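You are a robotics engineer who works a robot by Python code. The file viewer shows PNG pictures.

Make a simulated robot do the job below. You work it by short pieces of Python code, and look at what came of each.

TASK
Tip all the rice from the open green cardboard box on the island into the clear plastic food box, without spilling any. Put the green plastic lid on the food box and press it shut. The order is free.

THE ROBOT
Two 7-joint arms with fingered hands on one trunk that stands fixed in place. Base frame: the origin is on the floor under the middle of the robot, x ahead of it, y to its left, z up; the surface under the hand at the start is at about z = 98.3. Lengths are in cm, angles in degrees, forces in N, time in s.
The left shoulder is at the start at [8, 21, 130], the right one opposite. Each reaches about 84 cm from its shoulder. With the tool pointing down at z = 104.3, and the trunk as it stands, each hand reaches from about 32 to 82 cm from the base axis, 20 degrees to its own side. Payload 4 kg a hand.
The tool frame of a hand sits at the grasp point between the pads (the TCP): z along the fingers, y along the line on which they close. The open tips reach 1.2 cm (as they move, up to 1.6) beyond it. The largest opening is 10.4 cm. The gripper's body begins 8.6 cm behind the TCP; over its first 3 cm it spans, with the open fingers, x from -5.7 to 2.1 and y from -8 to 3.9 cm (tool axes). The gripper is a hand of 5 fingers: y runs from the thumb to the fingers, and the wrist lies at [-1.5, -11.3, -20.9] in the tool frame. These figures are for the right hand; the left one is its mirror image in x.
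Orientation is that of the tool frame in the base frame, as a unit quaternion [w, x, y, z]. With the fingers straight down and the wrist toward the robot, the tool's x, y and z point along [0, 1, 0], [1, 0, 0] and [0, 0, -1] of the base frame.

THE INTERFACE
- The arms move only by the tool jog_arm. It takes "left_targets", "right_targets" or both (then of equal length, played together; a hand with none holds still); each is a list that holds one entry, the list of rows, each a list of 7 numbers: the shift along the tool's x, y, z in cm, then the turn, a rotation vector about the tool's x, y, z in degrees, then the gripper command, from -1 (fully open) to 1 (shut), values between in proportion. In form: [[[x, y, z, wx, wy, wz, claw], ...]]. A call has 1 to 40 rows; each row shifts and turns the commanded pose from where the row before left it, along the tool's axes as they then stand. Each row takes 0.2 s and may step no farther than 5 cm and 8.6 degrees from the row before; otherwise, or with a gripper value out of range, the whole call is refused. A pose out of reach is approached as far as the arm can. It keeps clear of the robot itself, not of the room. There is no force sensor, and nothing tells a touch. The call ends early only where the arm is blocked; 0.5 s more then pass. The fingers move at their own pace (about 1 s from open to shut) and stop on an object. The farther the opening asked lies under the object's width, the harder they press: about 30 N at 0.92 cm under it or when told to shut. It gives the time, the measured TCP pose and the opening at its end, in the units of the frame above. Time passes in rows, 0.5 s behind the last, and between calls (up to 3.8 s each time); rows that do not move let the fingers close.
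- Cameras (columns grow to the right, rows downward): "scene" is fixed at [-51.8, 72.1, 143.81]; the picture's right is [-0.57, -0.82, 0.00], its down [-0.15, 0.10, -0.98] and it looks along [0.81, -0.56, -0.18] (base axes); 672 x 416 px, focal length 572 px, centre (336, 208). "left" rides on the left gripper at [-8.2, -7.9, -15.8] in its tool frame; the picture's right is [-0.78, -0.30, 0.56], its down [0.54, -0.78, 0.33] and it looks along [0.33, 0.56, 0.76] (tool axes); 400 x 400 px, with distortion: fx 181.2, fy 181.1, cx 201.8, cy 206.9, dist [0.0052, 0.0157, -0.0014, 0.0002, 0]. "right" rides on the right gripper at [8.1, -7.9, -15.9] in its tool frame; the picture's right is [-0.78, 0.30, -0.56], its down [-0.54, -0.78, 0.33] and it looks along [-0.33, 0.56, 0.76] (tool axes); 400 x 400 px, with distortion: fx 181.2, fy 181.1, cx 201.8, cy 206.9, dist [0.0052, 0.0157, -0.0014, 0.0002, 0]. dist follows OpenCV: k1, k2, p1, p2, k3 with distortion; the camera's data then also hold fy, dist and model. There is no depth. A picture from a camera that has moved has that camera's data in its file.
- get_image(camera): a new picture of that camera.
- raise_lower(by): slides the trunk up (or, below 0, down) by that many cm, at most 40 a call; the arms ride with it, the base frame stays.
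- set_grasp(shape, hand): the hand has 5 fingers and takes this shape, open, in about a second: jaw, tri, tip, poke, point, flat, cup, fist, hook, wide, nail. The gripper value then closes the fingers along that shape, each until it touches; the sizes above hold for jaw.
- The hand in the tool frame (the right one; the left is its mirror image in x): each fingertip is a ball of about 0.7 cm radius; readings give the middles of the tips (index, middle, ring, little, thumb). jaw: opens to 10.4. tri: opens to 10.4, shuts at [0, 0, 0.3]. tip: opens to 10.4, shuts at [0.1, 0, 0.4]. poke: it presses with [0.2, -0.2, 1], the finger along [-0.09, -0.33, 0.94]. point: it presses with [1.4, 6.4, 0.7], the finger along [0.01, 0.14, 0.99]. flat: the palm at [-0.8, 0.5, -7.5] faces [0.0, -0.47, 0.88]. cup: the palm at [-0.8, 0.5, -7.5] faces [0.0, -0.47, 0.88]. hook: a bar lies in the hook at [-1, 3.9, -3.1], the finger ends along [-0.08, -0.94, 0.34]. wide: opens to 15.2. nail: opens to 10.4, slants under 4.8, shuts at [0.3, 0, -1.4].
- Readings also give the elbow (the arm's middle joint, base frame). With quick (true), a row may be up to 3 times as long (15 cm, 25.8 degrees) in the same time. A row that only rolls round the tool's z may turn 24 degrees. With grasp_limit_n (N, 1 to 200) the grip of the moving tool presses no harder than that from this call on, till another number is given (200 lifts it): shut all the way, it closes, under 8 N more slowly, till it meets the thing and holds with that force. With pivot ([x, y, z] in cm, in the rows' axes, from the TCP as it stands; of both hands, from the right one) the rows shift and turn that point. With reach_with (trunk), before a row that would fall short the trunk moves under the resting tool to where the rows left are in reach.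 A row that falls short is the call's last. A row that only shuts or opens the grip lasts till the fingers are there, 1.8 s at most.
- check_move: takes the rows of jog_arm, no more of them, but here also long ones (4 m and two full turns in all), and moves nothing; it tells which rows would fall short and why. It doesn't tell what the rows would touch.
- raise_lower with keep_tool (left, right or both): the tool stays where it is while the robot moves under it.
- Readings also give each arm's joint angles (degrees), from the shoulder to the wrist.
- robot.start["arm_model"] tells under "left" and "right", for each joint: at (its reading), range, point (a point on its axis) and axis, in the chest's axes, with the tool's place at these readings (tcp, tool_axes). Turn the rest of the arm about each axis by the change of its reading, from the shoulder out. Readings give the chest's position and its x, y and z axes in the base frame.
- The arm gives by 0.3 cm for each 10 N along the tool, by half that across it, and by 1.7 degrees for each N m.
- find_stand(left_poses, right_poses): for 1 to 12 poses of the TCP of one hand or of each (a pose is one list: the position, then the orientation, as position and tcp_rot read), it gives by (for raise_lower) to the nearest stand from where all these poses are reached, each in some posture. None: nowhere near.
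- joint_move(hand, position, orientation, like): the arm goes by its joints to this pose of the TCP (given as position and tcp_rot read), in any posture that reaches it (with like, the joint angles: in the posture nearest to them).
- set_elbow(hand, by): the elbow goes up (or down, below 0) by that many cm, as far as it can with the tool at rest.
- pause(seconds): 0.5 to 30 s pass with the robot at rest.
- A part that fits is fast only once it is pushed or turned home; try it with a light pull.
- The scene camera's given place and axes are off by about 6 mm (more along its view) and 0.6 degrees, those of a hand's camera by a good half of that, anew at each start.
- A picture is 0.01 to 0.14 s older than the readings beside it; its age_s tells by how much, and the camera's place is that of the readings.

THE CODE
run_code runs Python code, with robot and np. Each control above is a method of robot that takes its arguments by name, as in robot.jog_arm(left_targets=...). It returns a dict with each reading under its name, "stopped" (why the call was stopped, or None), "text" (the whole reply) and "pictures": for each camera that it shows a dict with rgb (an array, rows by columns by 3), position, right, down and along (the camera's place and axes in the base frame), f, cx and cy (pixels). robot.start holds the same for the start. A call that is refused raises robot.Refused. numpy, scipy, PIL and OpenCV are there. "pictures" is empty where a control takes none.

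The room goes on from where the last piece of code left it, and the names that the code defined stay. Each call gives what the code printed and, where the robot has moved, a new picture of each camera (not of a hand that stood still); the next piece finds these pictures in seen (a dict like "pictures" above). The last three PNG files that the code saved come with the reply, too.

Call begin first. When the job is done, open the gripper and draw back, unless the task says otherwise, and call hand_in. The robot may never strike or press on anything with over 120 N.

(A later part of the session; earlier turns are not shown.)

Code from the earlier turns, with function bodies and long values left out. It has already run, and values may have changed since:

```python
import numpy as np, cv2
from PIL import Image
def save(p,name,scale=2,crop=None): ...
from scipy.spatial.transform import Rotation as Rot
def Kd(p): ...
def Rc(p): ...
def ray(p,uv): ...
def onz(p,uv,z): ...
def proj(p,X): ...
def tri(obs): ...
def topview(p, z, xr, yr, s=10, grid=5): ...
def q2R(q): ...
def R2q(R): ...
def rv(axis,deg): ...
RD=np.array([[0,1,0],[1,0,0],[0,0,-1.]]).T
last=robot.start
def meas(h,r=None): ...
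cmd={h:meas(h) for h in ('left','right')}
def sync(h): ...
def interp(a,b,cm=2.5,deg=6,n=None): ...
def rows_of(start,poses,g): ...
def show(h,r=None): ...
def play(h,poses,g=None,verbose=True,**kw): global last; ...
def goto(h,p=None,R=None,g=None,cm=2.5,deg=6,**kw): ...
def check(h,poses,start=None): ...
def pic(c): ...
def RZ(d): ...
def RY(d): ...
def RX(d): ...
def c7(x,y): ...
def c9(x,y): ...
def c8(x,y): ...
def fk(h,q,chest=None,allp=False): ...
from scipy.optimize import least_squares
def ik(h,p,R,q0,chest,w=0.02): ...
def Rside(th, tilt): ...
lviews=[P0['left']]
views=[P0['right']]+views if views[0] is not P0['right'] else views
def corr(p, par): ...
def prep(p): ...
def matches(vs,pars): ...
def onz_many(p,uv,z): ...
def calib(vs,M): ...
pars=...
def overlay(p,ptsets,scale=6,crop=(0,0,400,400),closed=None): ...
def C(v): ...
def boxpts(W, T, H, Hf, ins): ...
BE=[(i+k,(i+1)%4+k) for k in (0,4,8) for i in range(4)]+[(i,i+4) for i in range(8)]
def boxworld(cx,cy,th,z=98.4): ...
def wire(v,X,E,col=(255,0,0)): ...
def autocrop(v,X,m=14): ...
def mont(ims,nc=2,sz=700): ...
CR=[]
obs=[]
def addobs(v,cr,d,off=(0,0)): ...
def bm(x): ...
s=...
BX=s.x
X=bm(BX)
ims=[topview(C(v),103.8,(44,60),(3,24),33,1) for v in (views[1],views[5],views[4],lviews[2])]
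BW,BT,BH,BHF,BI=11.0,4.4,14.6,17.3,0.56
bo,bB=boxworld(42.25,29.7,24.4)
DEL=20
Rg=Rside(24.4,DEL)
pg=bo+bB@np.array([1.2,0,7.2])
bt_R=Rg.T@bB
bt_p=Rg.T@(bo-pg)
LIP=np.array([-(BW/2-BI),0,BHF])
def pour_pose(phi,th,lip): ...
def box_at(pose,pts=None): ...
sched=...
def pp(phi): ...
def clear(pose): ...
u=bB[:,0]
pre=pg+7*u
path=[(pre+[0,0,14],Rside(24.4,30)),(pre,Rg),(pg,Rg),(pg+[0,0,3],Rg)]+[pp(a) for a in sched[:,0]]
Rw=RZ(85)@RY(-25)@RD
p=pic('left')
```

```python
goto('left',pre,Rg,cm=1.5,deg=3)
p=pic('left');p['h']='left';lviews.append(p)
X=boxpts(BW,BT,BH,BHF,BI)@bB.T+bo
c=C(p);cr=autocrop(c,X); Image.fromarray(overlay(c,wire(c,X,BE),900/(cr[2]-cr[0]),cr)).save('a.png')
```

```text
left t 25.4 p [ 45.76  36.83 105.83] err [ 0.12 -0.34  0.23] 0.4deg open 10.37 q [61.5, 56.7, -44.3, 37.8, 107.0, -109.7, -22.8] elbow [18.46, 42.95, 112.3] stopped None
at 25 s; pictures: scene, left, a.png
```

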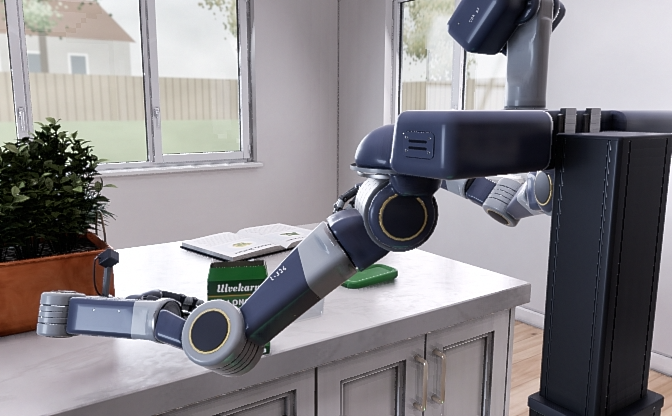

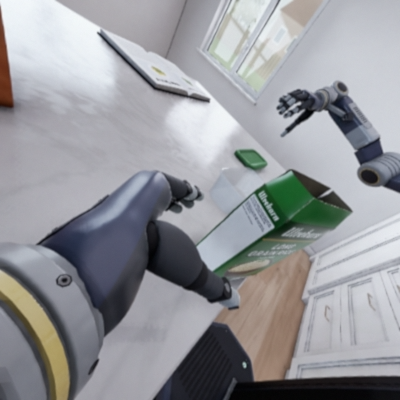

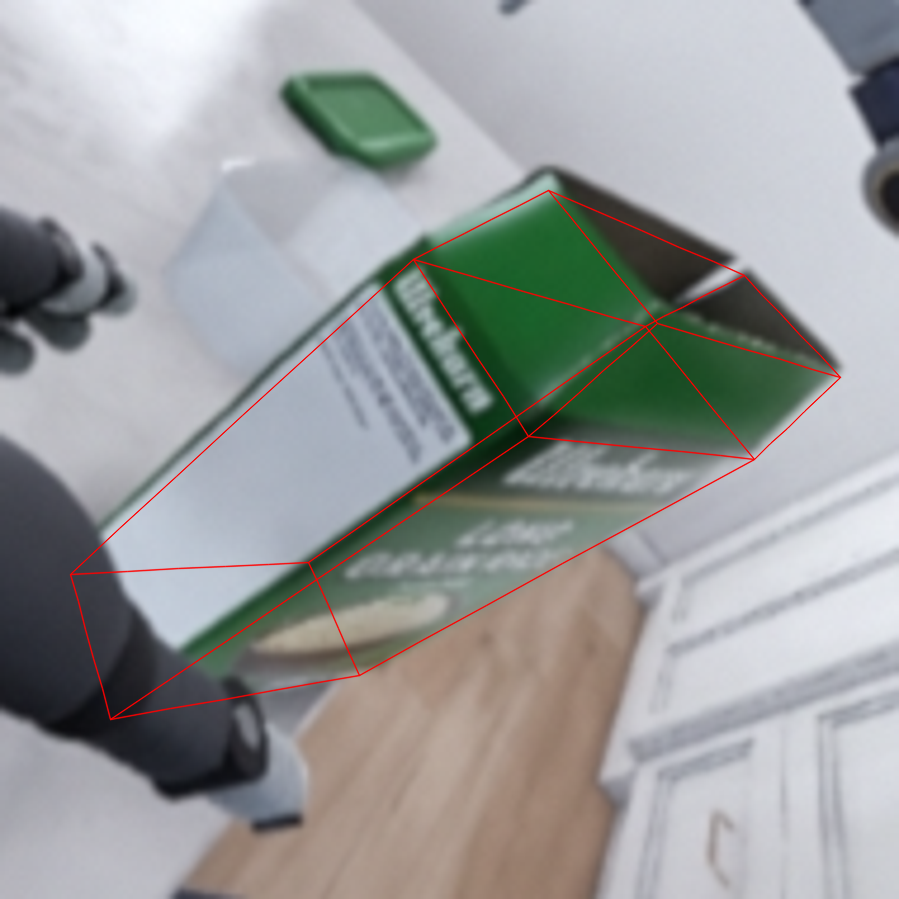

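```python
goto('left',pg+[-0.05,0.25,-0.2],Rg,cm=0.8,deg=3)
p=pic('left');p['h']='left';lviews.append(p)
c=C(p);cr=(130,60,400,330); Image.fromarray(overlay(c,wire(c,X,BE),900/(cr[2]-cr[0]),cr)).save('a.png')
p=pic('right');c=C(p);cr=autocrop(c,X,30); Image.fromarray(overlay(c,wire(c,X,BE),900/(cr[2]-cr[0]),cr)).save('b.png')
```

```text
left t 27.6 p [ 42.56  30.71 105.41] err [-0.14 -0.33  0.01] 0.6deg open 10.37 q [69.3, 44.1, -46.9, 61.6, 104.9, -105.4, -12.3] elbow [13.81, 39.99, 107.51] stopped None
Traceback (most recent call last):
  File "code17", line 5, in <module>
    p=pic('right');c=C(p);cr=autocrop(c,X,30); Image.fromarray(overlay(c,wire(c,X,BE),900/(cr[2]-cr[0]),cr)).save('b.png')
                     ~^^^
  File "code12", line 2, in C
    def C(v): return corr(v,pars[v['h']])
                                 ~^^^^^
KeyError: 'h'
at 28 s; pictures: scene, left, a.png
```

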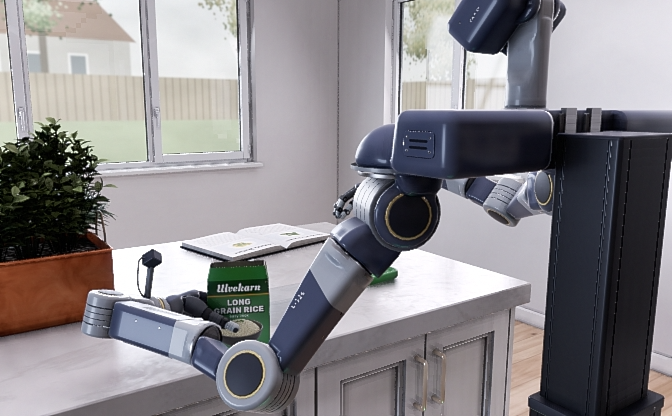

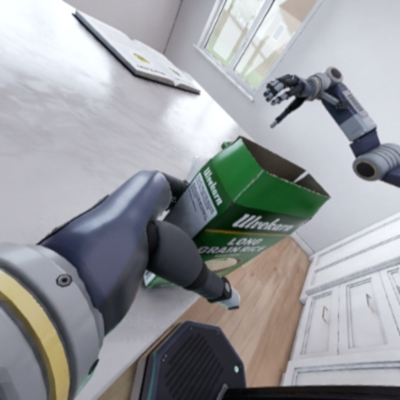

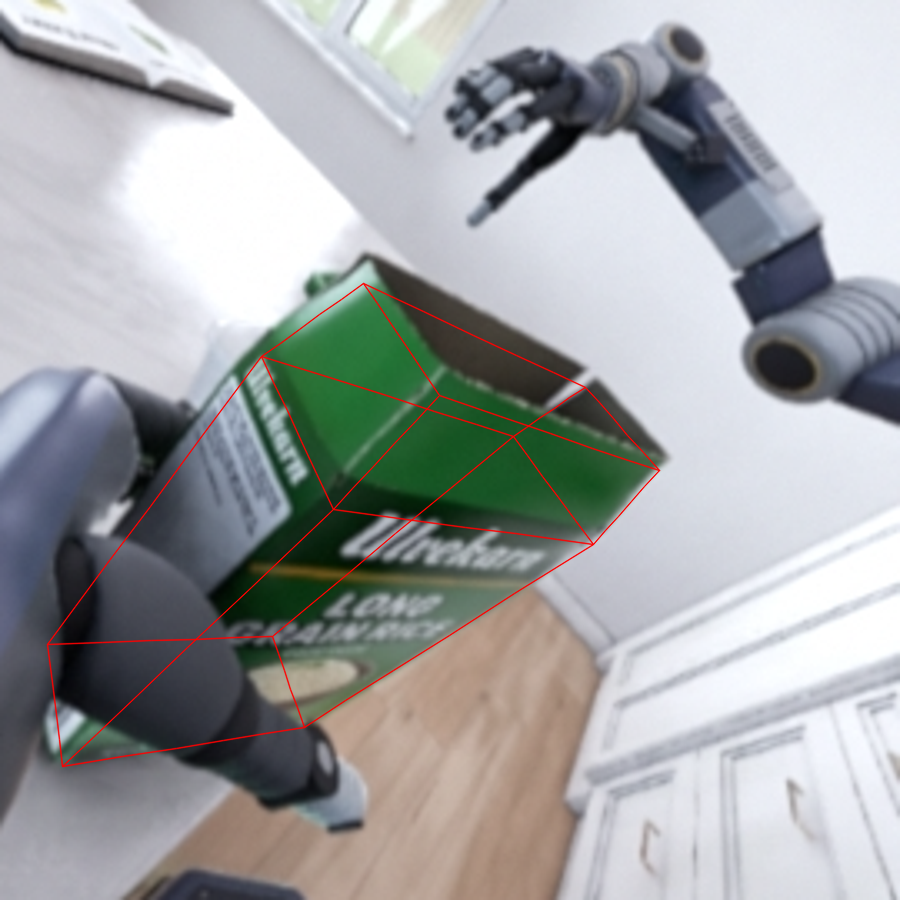

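```python
def pic(c):
    p=robot.get_image(camera=c)['pictures'][c]; p['h']=c; return p
def addobs2(v,cr,d,size):
    s=size/(cr[2]-cr[0])
    for k,(x,y) in d.items(): obs.append((v,k,np.array([cr[0]+x/s-0.5,cr[1]+y/s-0.5])))
addobs2(lviews[-1],(130,60,400,330),{10:(368,256),11:(443,366),8:(668,458),9:(590,370),7:(332,482),4:(597,540)},900)
cr=autocrop(C(lviews[-2]),X)
addobs2(lviews[-2],cr,{10:(550,170),11:(655,300),8:(843,370),9:(742,260),7:(530,412),6:(415,243),4:(757,452)},900)
allv=views+lviews
M=matches(allv,pars)
def calib2(vs,M,x0):
    def f(x):
        pars={'right':x[:6],'left':x[6:12]}; z=x[12]
        A=np.zeros((len(M),3));B=A.copy()
        for k,v in enumerate(vs):
            c=corr(v,pars[v['h']])
            s=M[:,0]==k
            if s.any(): A[s]=onz_many(c,M[s,2:4],z)
            s=M[:,1]==k
            if s.any(): B[s]=onz_many(c,M[s,4:6],z)
        o,Bb=boxworld(*x[13:16],z=z); Xb=boxpts(*x[16:21])@Bb.T+o
        rb=np.concatenate([proj(corr(v,pars[v['h']]),Xb[k])[0]-uv for v,k,uv in obs])
        return np.r_[(A-B)[:,:2].ravel()/0.6,rb/1.2,x[:3]/0.35,x[3:6]/0.3,x[6:9]/0.35,x[9:12]/0.3,(z-98.3)/0.2]
    s=least_squares(f,x0,loss='soft_l1')
    print('n',len(M),np.median(np.abs(s.fun[:2*len(M)]))*0.6,np.abs(s.fun[2*len(M):-13]).mean()*1.2,s.x)
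    return s.x
xc=calib2(allv,M,np.r_[pars['right'],pars['left'],98.4,BX])
pars={'right':xc[:6],'left':xc[6:12]}
X=bm(xc[13:]);X[:,2]+=xc[12]-98.4
c=C(lviews[-1]);cr=(130,60,400,330); Image.fromarray(overlay(c,wire(c,X,BE),900/(cr[2]-cr[0]),cr)).save('a.png')
p=pic('right');c=C(p);cr=autocrop(c,X,30); Image.fromarray(overlay(c,wire(c,X,BE),900/(cr[2]-cr[0]),cr)).save('b.png')
pl,Rl=meas('left'); print('box centre in tool',Rl.T@(np.r_[xc[13:15],pl[2]]-pl))
```

```text
n 1144 0.10808048753716903 0.7680841604171055 [ 0.24  0.05 -0.07  0.58  0.06 -0.01  0.33  0.16 -0.15 -0.62 -0.16 -0.14
 98.54 42.35 29.79 24.9  10.87  4.39 14.45 17.16  0.54]
box centre in tool [-0.32  0.19  0.86]
at 28 s; pictures: a.png, b.png
```

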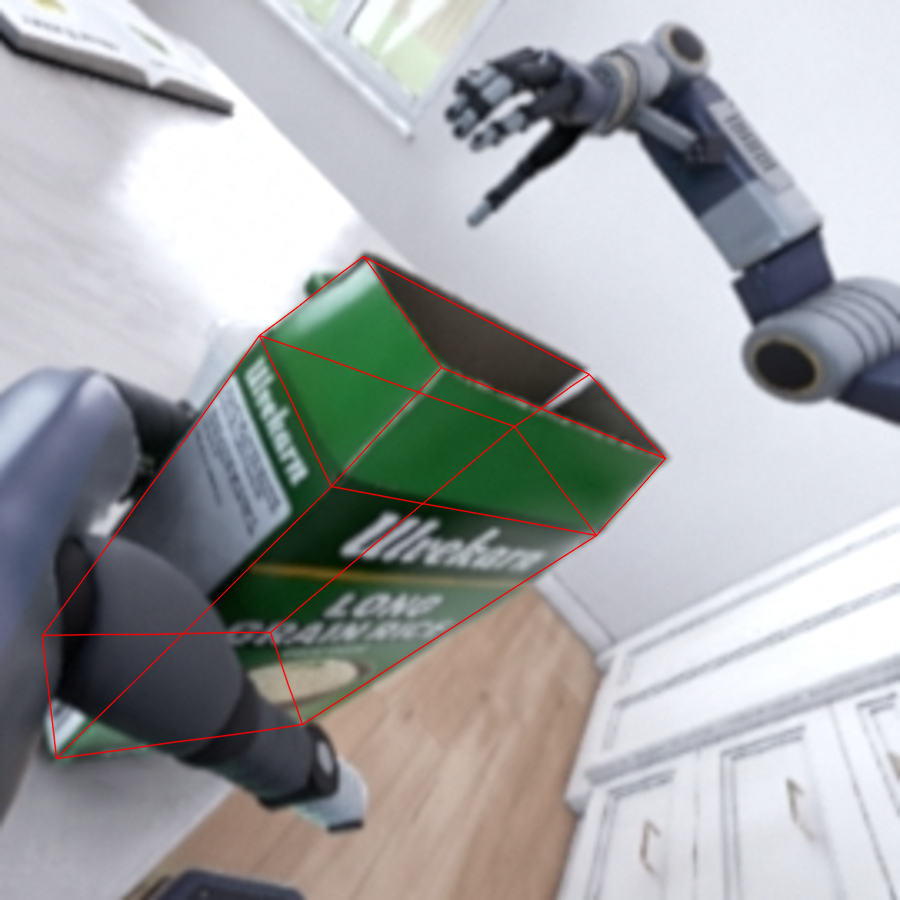

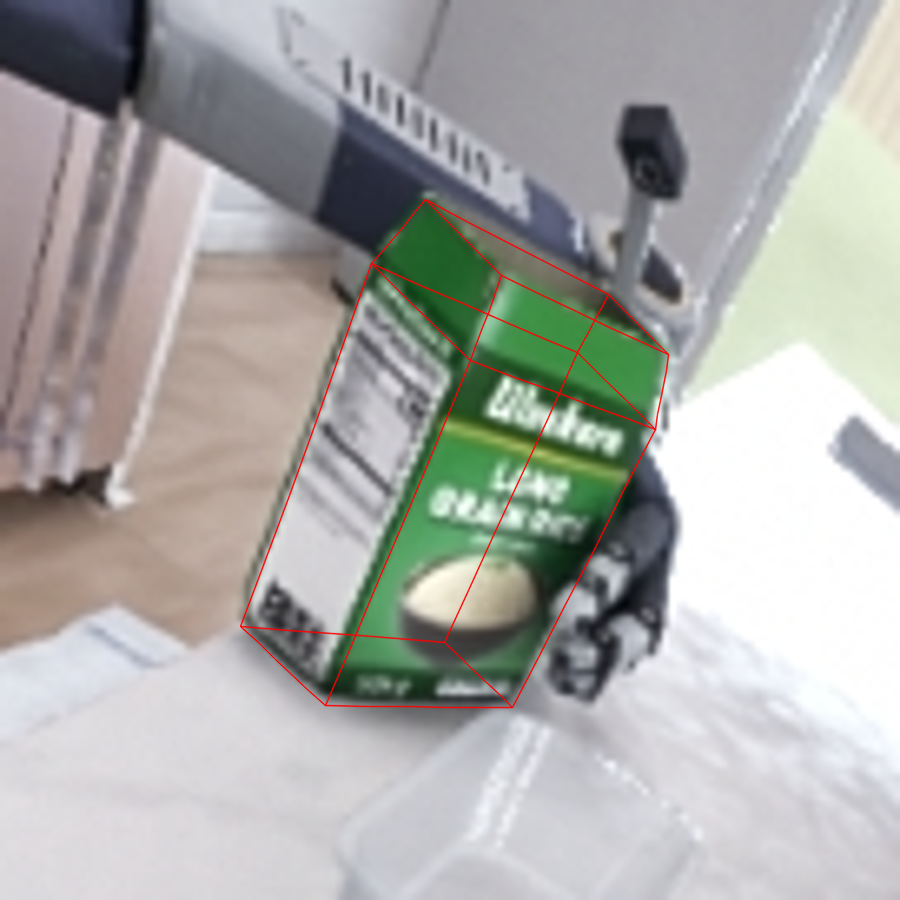

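```python
BW,BT,BH,BHF,BI=xc[16:21]; bo,bB=boxworld(*xc[13:16],z=xc[12]); LIP=np.array([-(BW/2-BI),0,BHF])
goto('left',cmd['left'][0]+0.15*Rg[:,1])
def gv(w): return 1-w/5.2
play('left',[cmd['left']]*10,g=[gv(w) for w in np.linspace(9.5,3.8,10)],grasp_limit_n=15)
play('left',[cmd['left']]*3,g=1.0,grasp_limit_n=15)
print(last['left_fingertips'])
p=pic('left');c=C(p);cr=(130,60,400,330); Image.fromarray(overlay(c,wire(c,X,BE),900/(cr[2]-cr[0]),cr)).save('a.png')
p=pic('right');c=C(p);cr=autocrop(c,X,30); Image.fromarray(overlay(c,wire(c,X,BE),900/(cr[2]-cr[0]),cr)).save('b.png')
```

```text
left t 28.0 p [ 42.54  30.75 105.51] err [-0.29 -0.23  0.11] 0.4deg open 10.37 q [69.0, 44.2, -46.8, 61.5, 104.9, -105.3, -12.3] elbow [14.0, 40.26, 107.4] stopped None
left t 33.3 p [ 42.54  30.74 105.51] err [-0.29 -0.24  0.11] 0.4deg open 4.4 q [68.9, 44.2, -46.8, 61.4, 105.0, -105.3, -12.4] elbow [14.0, 40.26, 107.4] stopped None
left t 34.1 p [ 42.54  30.74 105.51] err [-0.29 -0.24  0.11] 0.4deg open 4.39 q [68.9, 44.2, -46.8, 61.4, 105.0, -105.3, -12.4] elbow [14.0, 40.26, 107.4] stopped None
[[-0.62, 2.96, 0.37], [1.15, 3.0, 0.27], [2.74, 2.9, -0.01], [4.15, 2.88, -1.27], [0.04, -2.69, 0.26]]
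at 34 s; pictures: scene, left, a.png, b.png
```

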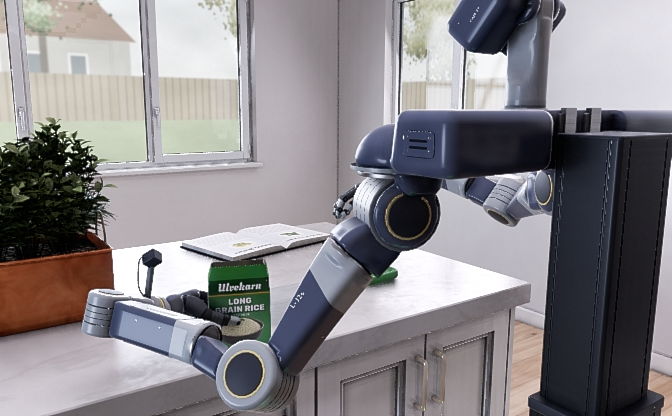

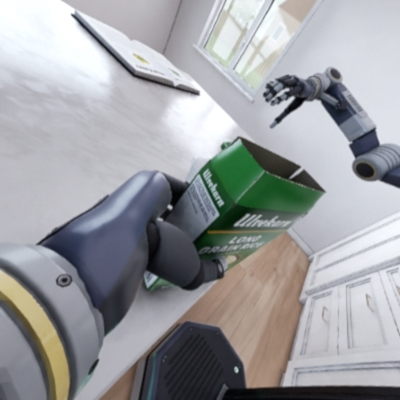

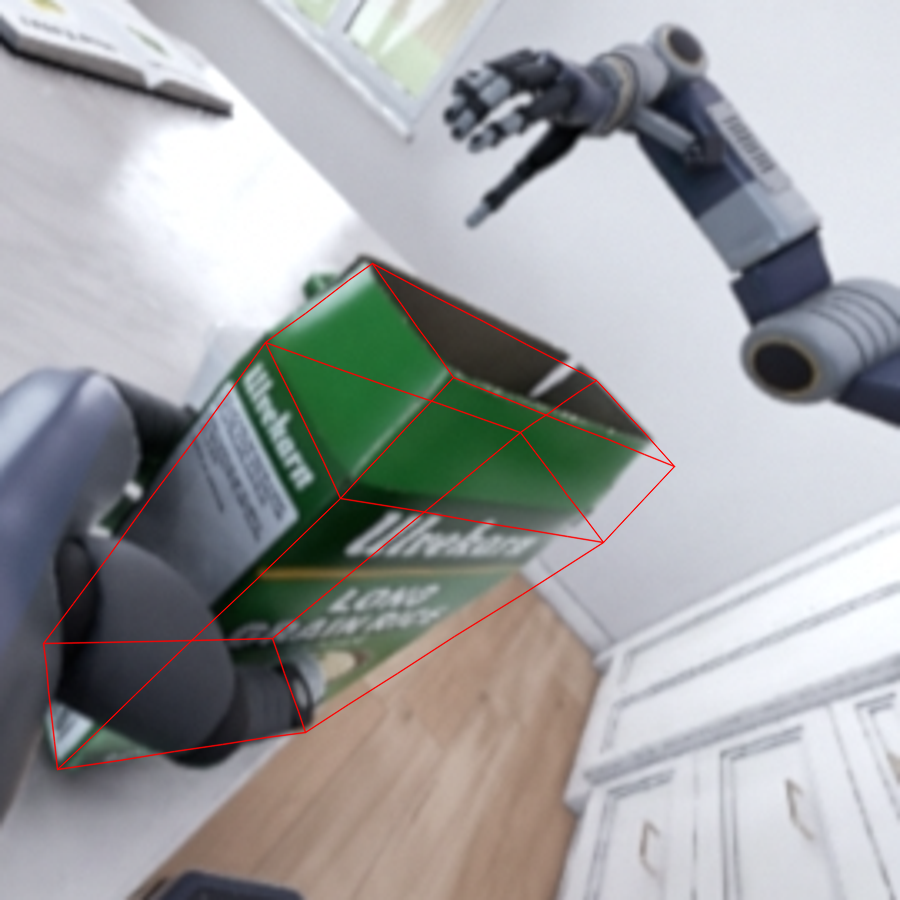

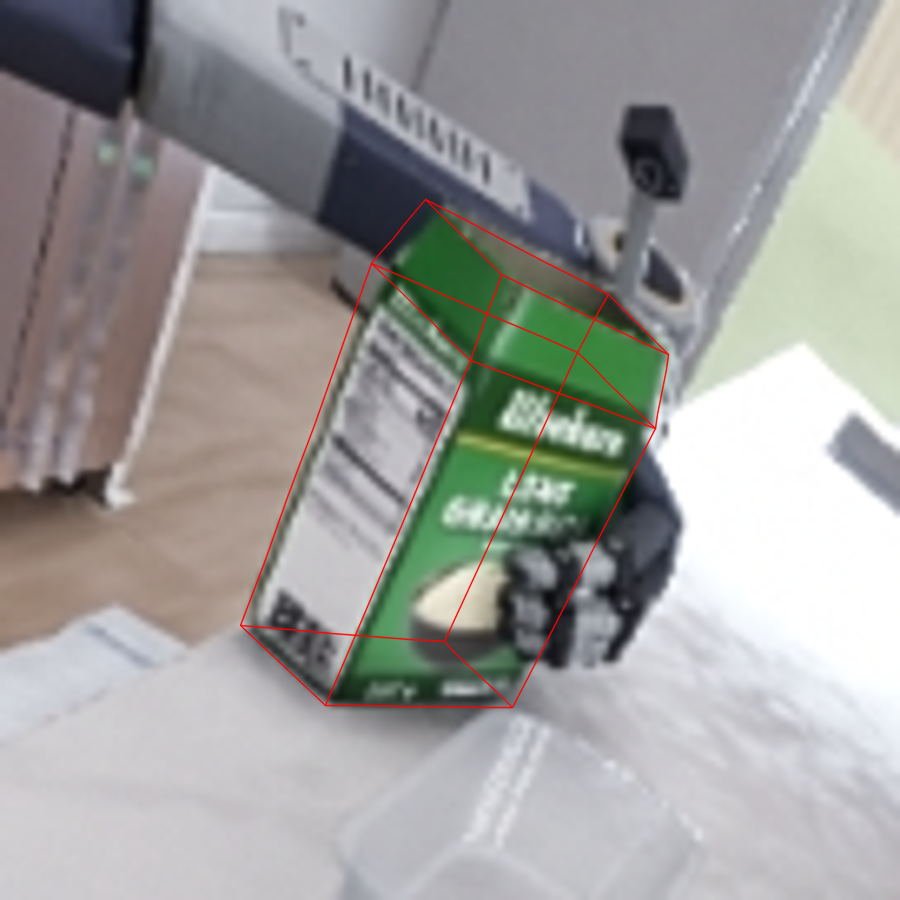

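```python
grasp_cmd=(cmd['left'][0].copy(),cmd['left'][1].copy()); grasp_meas=meas('left')
goto('left',cmd['left'][0]+[0,0,3.5],cm=0.7,grasp_limit_n=20)
goto('left',[50,32,110],Rside(18,20),cm=1.2,deg=2)
print(last['left_fingertips'])
pL=pic('left');pR=pic('right')
pl,Rl=grasp_meas; bt_R=Rl.T@bB; bt_p=Rl.T@(bo-pl)
X=box_at(meas('left'))
c=C(pL);crL=(130,60,400,330); Image.fromarray(overlay(c,wire(c,X,BE),900/270,crL)).save('a.png')
c=C(pR);crR=autocrop(c,X,20); Image.fromarray(overlay(c,wire(c,X,BE),900/(crR[2]-crR[0]),crR)).save('b.png');print(crR)
```

```text
left t 35.5 p [ 42.63  30.84 108.97] err [-0.2  -0.14  0.07] 0.6deg open 4.09 q [69.6, 46.5, -46.2, 65.4, 107.7, -105.6, -6.6] elbow [13.6, 40.79, 108.42] stopped None
left t 37.4 p [ 50.03  31.75 110.09] err [ 0.03 -0.25  0.09] 0.2deg open 4.05 q [60.7, 53.7, -43.8, 53.0, 108.9, -97.7, -8.1] elbow [18.22, 41.82, 111.12] stopped None
[[-0.62, 2.96, 0.37], [1.1, 2.9, 0.4], [2.66, 2.82, 0.01], [4.26, 2.77, -1.17], [0.04, -2.69, 0.26]]
(92, 46, 204, 158)
at 37 s; pictures: scene, left, a.png, b.png
```

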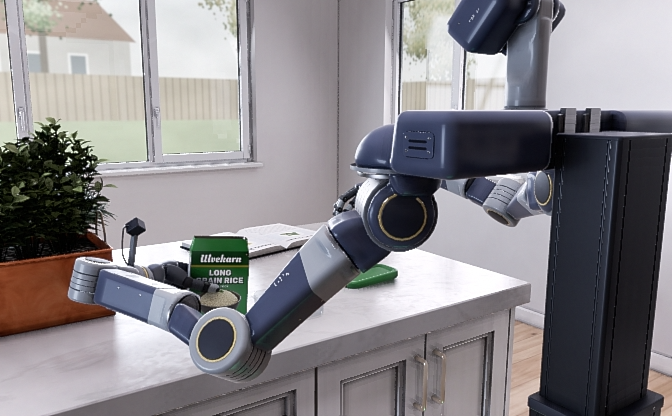

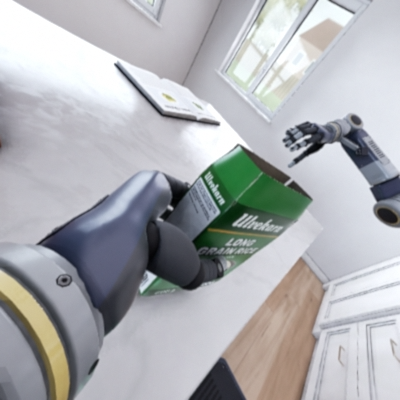

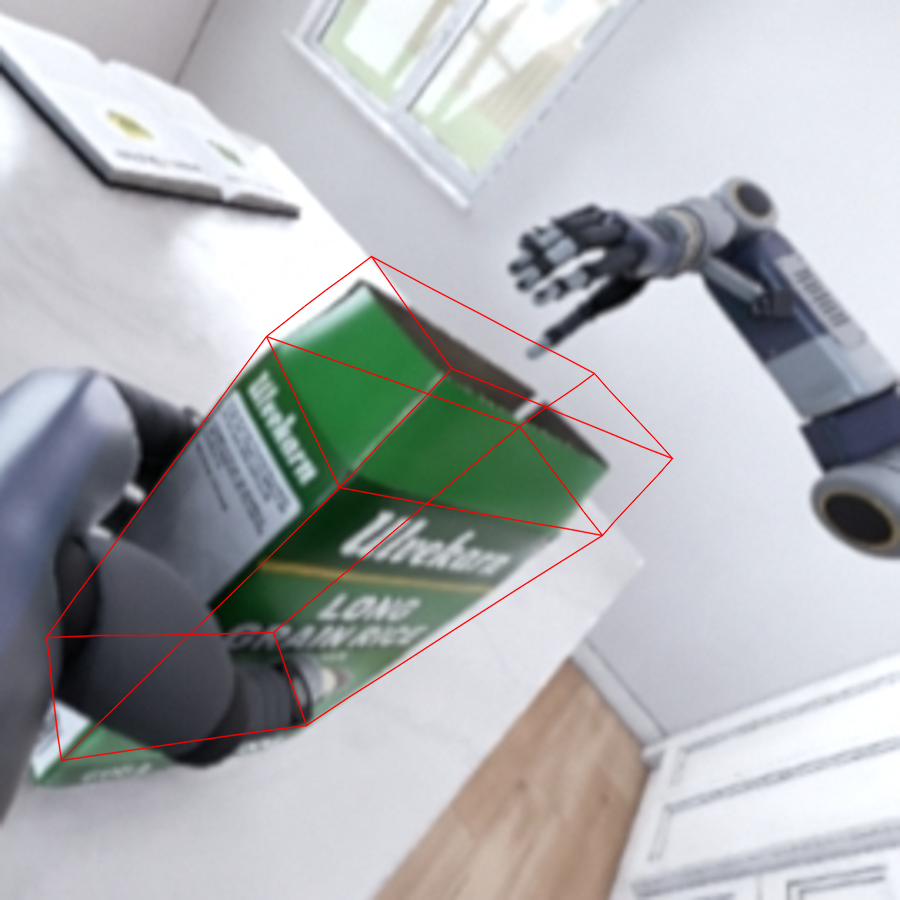

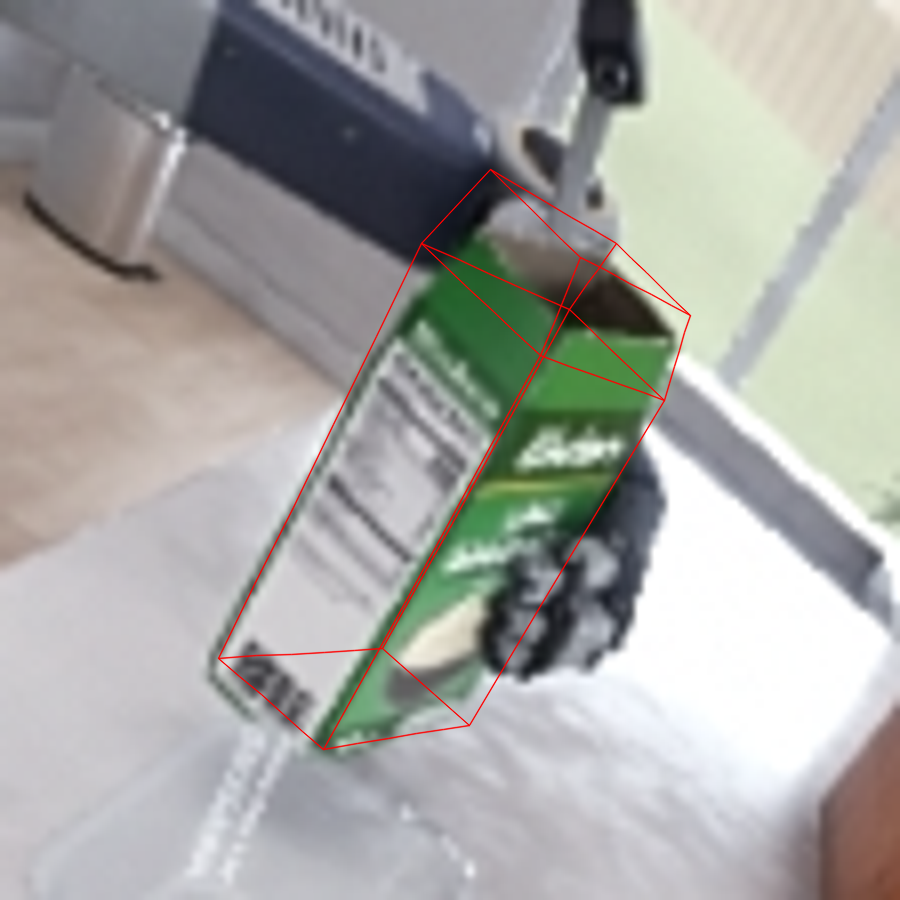

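```python
def fit_inhand(ob,pose):
    global bt_R,bt_p
    R0,p0=bt_R.copy(),bt_p.copy(); P=boxpts(BW,BT,BH,BHF,BI)
    def f(x):
        Rr=Rot.from_rotvec(np.radians(x[:3])).as_matrix()
        Xw=((P@R0.T+p0)@Rr.T+x[3:])@pose[1].T+pose[0]
        return np.concatenate([proj(C(v),Xw[k])[0]-uv for v,k,uv in ob])
    s=least_squares(f,np.zeros(6),loss='soft_l1'); Rr=Rot.from_rotvec(np.radians(s.x[:3])).as_matrix()
    bt_R=Rr@R0; bt_p=Rr@p0+s.x[3:]; print('change in tool',s.x,'res',np.abs(s.fun).mean())
def mkobs(v,cr,d,size=900):
    s=size/(cr[2]-cr[0]); return [(v,k,np.array([cr[0]+x/s-0.5,cr[1]+y/s-0.5])) for k,(x,y) in d.items()]
ob=mkobs(pL,crL,{10:(362,281),11:(440,368),8:(610,463),9:(537,393),7:(338,470),4:(553,537),3:(35,783),6:(258,360)})+mkobs(pR,crR,{0:(208,678),1:(330,757),8:(474,236),9:(560,326),10:(673,338),5:(525,405)})
fit_inhand(ob,meas('left'))
robot.pause(seconds=3)
pL2=pic('left');X=box_at(meas('left'))
c=C(pL2); Image.fromarray(overlay(c,wire(c,X,BE),900/270,crL)).save('a.png')
c=C(pic('right')); Image.fromarray(overlay(c,wire(c,X,BE),900/(crR[2]-crR[0]),crR)).save('b.png')
print(X)
```

```text
change in tool [-0.14  5.61 -4.59  0.88  0.12  0.1 ] res 1.114773927619937
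[[ 46.17  27.14 101.88]
 [ 50.37  25.89 101.56]
 [ 53.53  36.25 102.54]
 [ 49.33  37.5  102.86]
 [ 46.79  25.59 116.23]
 [ 50.98  24.34 115.92]
 [ 54.14  34.7  116.9 ]
 [ 49.95  35.95 117.21]
 [ 47.57  25.66 118.93]
 [ 50.74  24.72 118.7 ]
 [ 53.59  34.05 119.58]
 [ 50.42  35.   119.82]]
at 40 s; pictures: scene, a.png, b.png
```

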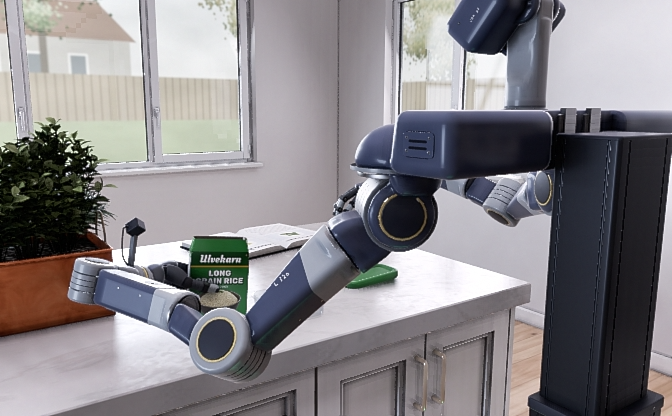

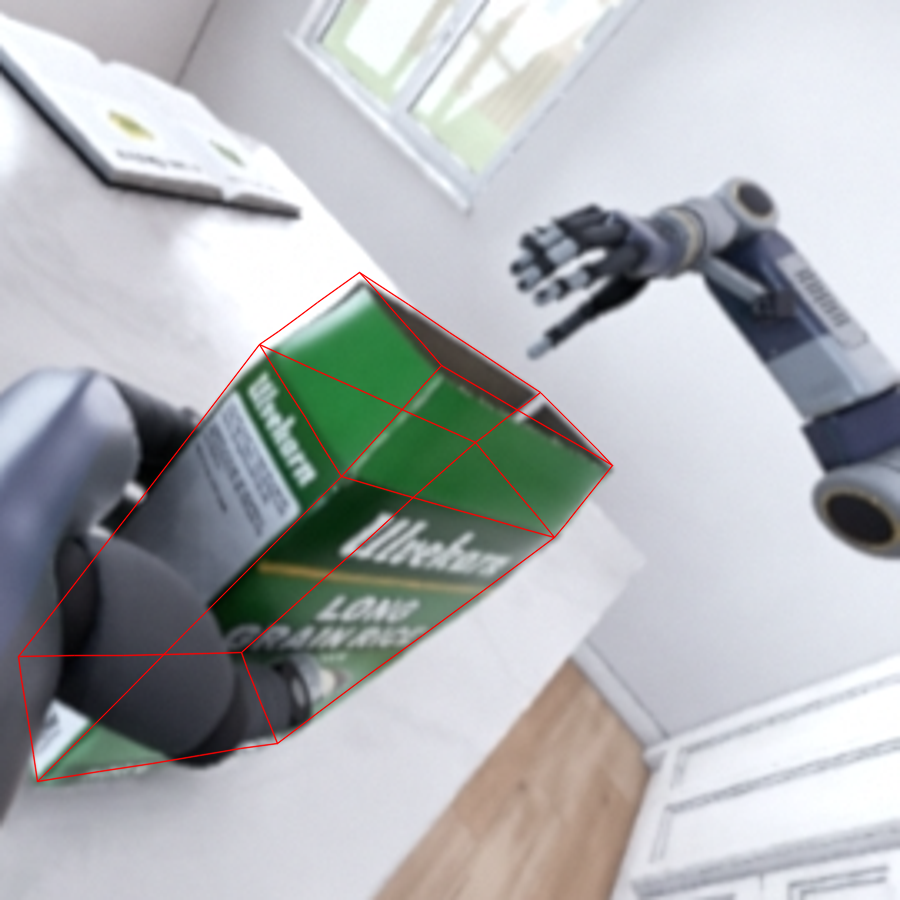

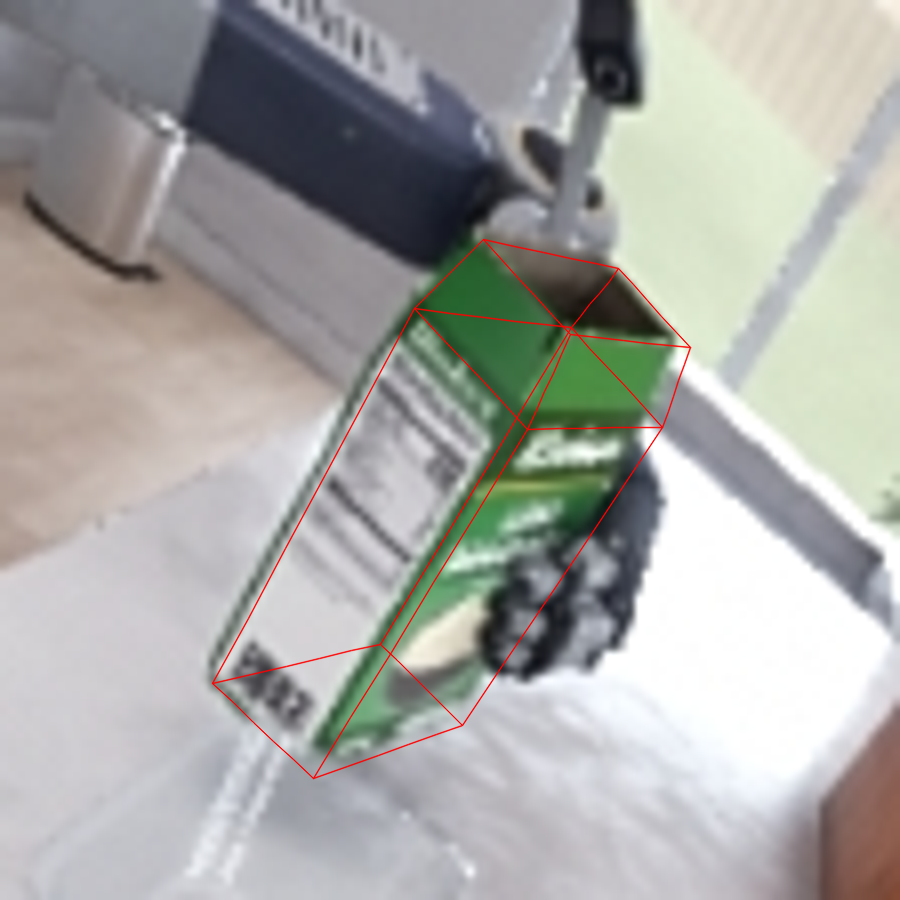

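```python
sched=np.array([[0,18,52.5,25,120],[25,15,52.5,21,118],[45,10,52.4,17.5,114.3],[65,8,52.3,16.5,110.2],[80,8,52.3,16.5,108],[90,8,52.3,16.5,106.8],[105,8,52.3,16.5,105.6],[120,8,52.3,16.5,104.6],[135,8,52.3,16.3,104.3],[150,12,52.4,16.2,104.3],[165,16,52.5,16.5,104.6]])
print([ (a,clear(pp(a))) for a in sched[1:,0]])
r=robot.check_move(left_targets=[rows_of(cmd['left'],[pp(a) for a in sched[1:,0]],1)]);print(r['text'][:300])
def look(tag='',full=False):
    X=box_at(meas('left'))
    pL=pic('left');pR=pic('right')
    c=C(pL); a=overlay(c,wire(c,X,BE),800/400,(0,0,400,400)) if full else overlay(c,wire(c,X,BE),800/270,crL)
    c=C(pR); cr=autocrop(c,np.vstack([X,[[47,5,98],[57,5,98],[57,5,105]]]),12)
    b=overlay(c,wire(c,X,BE) if tag!='n' else [],800/(cr[2]-cr[0]),cr)
    mont([a,b],2,800).save('a.png'); return pL,pR
ps=interp(cmd['left'],pp(25),1.0,3)+[pp(a) for a in np.arange(27.5,45.1,2.5)]
play('left',ps)
pL,pR=look()
```

```text
[(np.float64(25.0), (np.float64(3.8), np.float64(4.2))), (np.float64(45.0), (np.float64(3.4), np.float64(3.3))), (np.float64(65.0), (np.float64(4.1), np.float64(2.3))), (np.float64(80.0), (np.float64(6.1), np.float64(1.9))), (np.float64(90.0), (np.float64(7.9), np.float64(1.6))), (np.float64(105.0), (np.float64(7.2), np.float64(1.4))), (np.float64(120.0), (np.float64(6.2), np.float64(1.3))), (np.float64(135.0), (np.float64(5.9), np.float64(1.7))), (np.float64(150.0), (np.float64(5.9), np.float64(1.8))), (np.float64(165.0), (np.float64(6.2), np.float64(1.9)))]
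every row is in reach
left fingertips at the last pose, as now bent (base frame): [[54.0, 12.9, 114.5], [54.0, 12.8, 116.0], [53.9, 12.6, 117.7], [53.6, 11.4, 119.3], [48.5, 14.4, 115.4]]
left t 44.0 p [ 53.77  27.81 111.82] err [-0.08 -0.24  0.08] 0.3deg open 4.05 q [62.4, 60.2, -53.6, 83.6, 83.8, -80.2, 2.8] elbow [18.11, 44.48, 114.45] stopped None
at 44 s; pictures: scene, left, a.png
```

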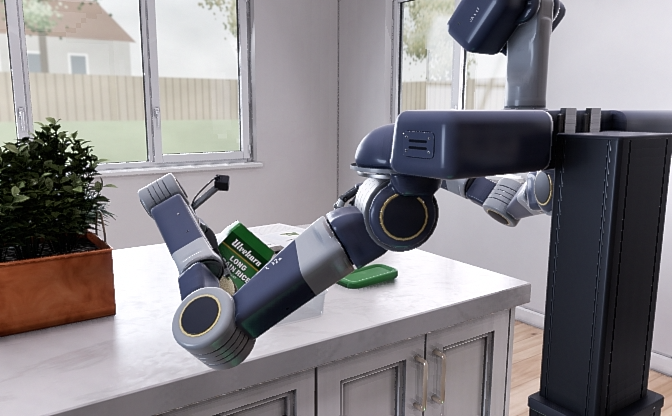

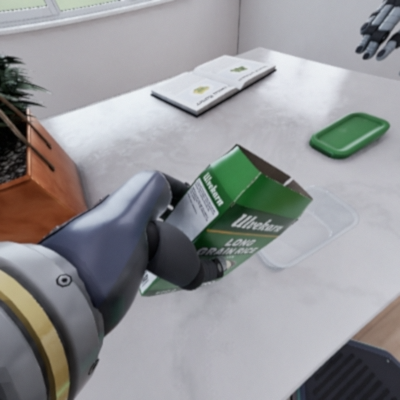

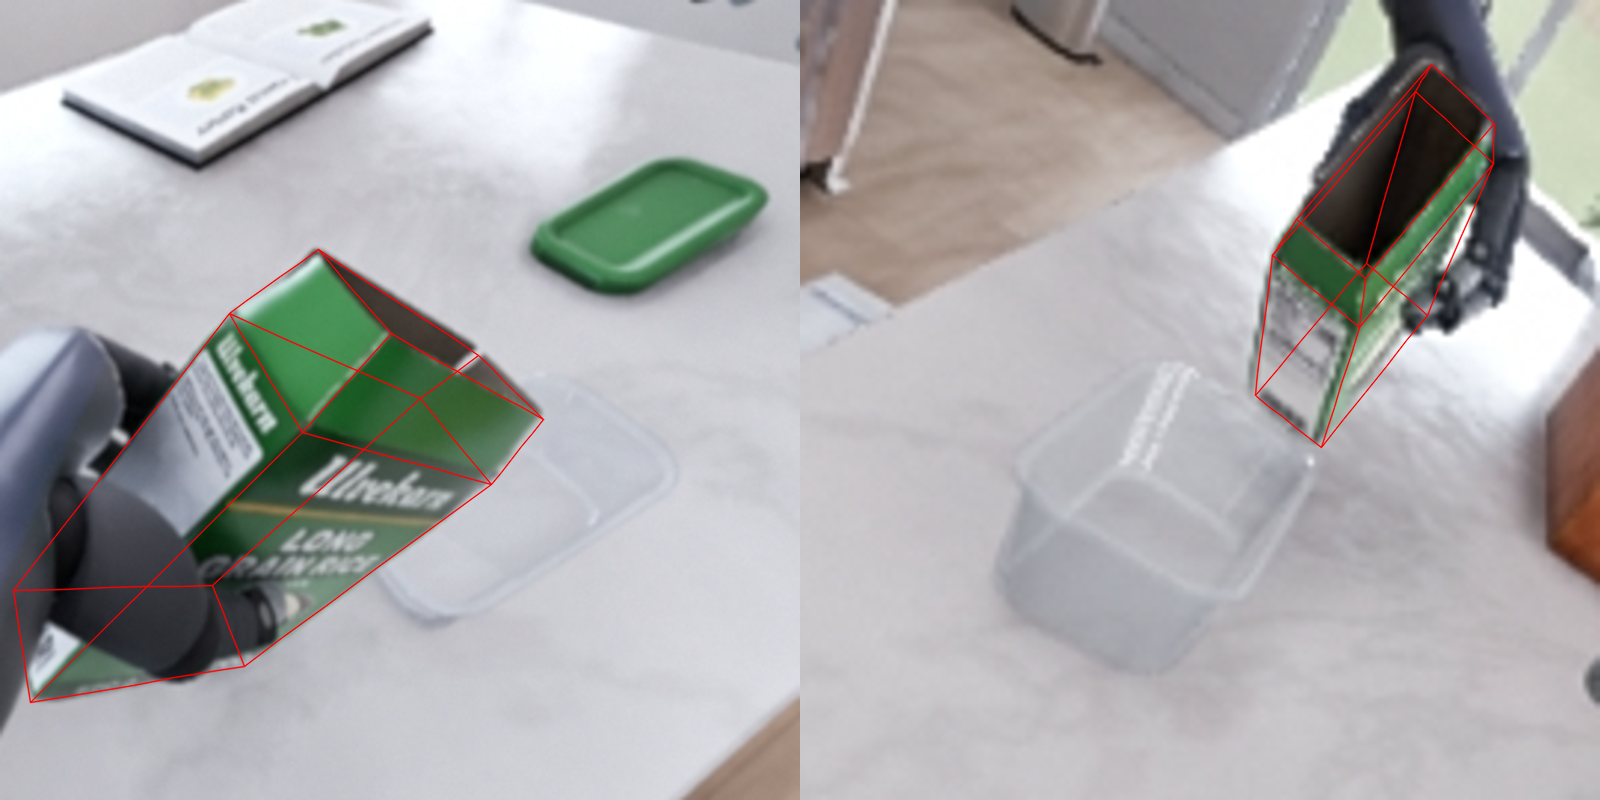

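```python
play('left',[pp(a) for a in np.arange(47,85.1,2)])
pL,pR=look()
print(box_at(meas('left'))[[8,9]])
```

```text
left t 48.6 p [ 53.08  25.93 112.54] err [-0.18 -0.33  0.26] 0.3deg open 4.04 q [55.7, 72.7, -67.1, 103.3, 53.1, -86.1, 21.0] elbow [22.58, 45.43, 120.38] stopped None
[[ 50.48  16.38 107.7 ]
 [ 53.76  15.92 107.7 ]]
at 49 s; pictures: scene, left, a.png
```

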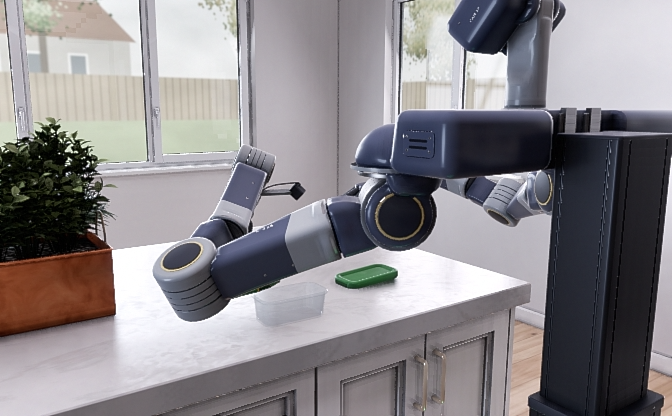

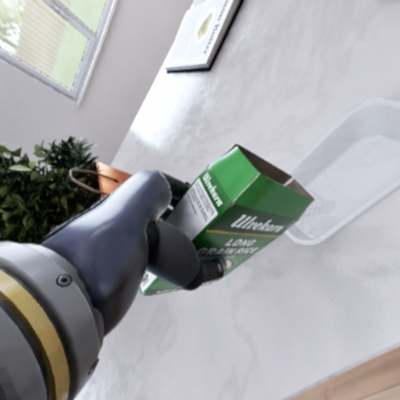

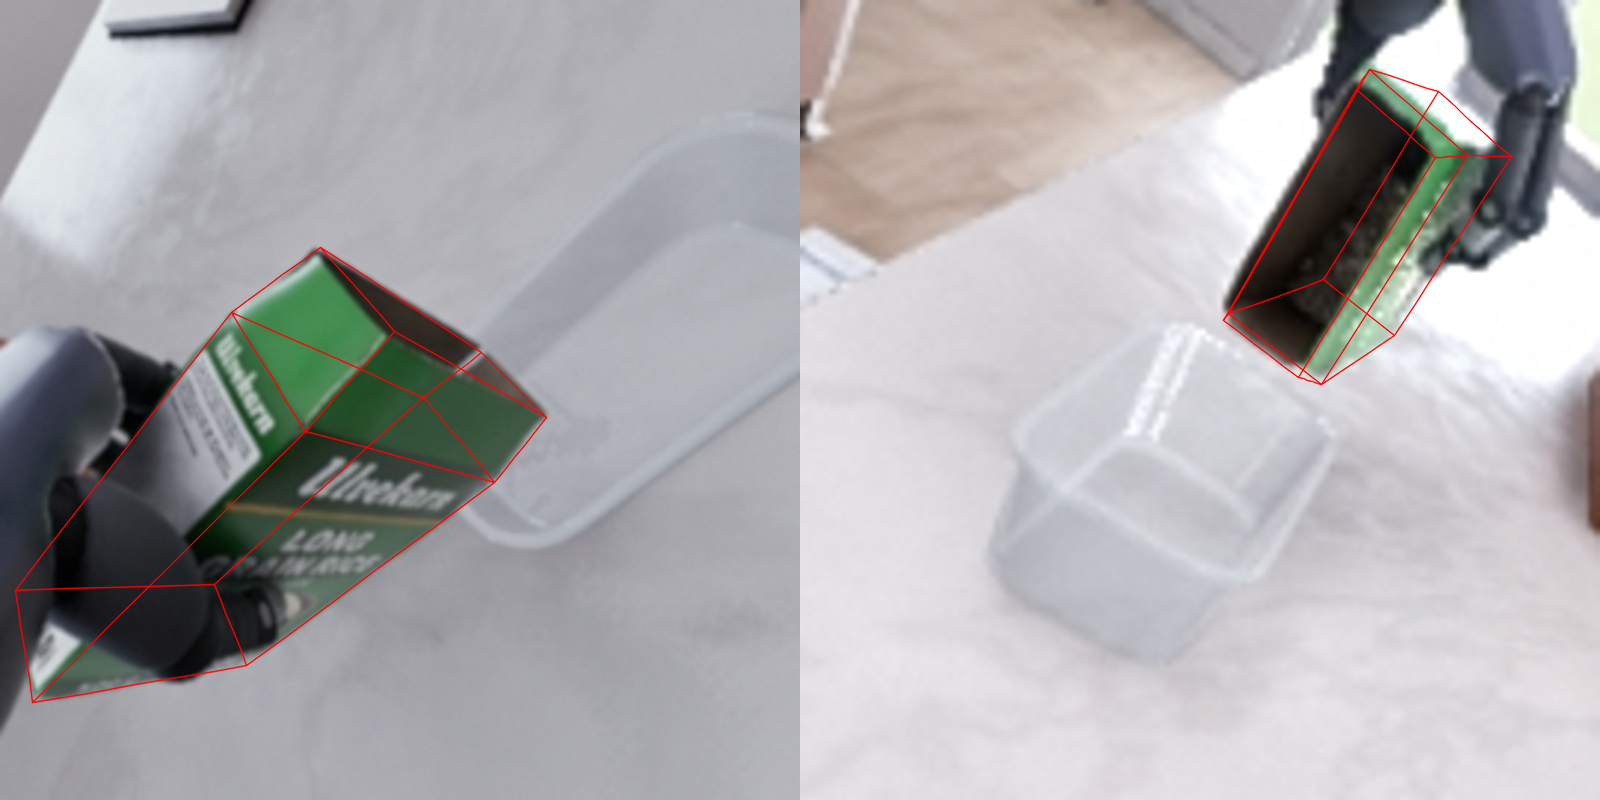

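```python
def rrect(cx,cy,th,L,W,r,z,n=8):
    pts=[]
    for k,(sa,sb) in enumerate([(1,1),(-1,1),(-1,-1),(1,-1)]):
        for t in np.linspace(0,np.pi/2,n):
            a=t+k*np.pi/2; pts.append([sa*(L/2-r)+r*np.cos(a),sb*(W/2-r)+r*np.sin(a),0])
    o,B=boxworld(cx,cy,th,z); return np.array(pts)@B.T+o
play('left',[pp(a) for a in np.arange(86,105.1,1)])
rim=rrect(52.1,13.05,2,16.2,9.0,2.3,104.6)
def look2():
    X=box_at(meas('left')); pL=pic('left');pR=pic('right')
    c=C(pL); a=overlay(c,[(proj(c,rim),(0,0,255),'dots'),(proj(c,X),(255,0,0),'pt')],800/270,crL)
    c=C(pR); cr=autocrop(c,np.vstack([X,[[47,5,98],[57,5,98],[57,5,105]]]),12)
    b=overlay(c,[(proj(c,rim),(0,0,255),'dots'),(proj(c,X),(255,0,0),'pt')],800/(cr[2]-cr[0]),cr)
    mont([a,b],2,800).save('a.png'); return pL,pR
pL,pR=look2()
```

```text
left t 54.8 p [ 52.73  23.87 113.62] err [-0.21 -0.15  0.08] 0.2deg open 3.97 q [45.0, 80.7, -76.1, 107.2, 40.8, -96.5, 29.1] elbow [27.56, 43.23, 124.84] stopped None
at 55 s; pictures: scene, left, a.png
```

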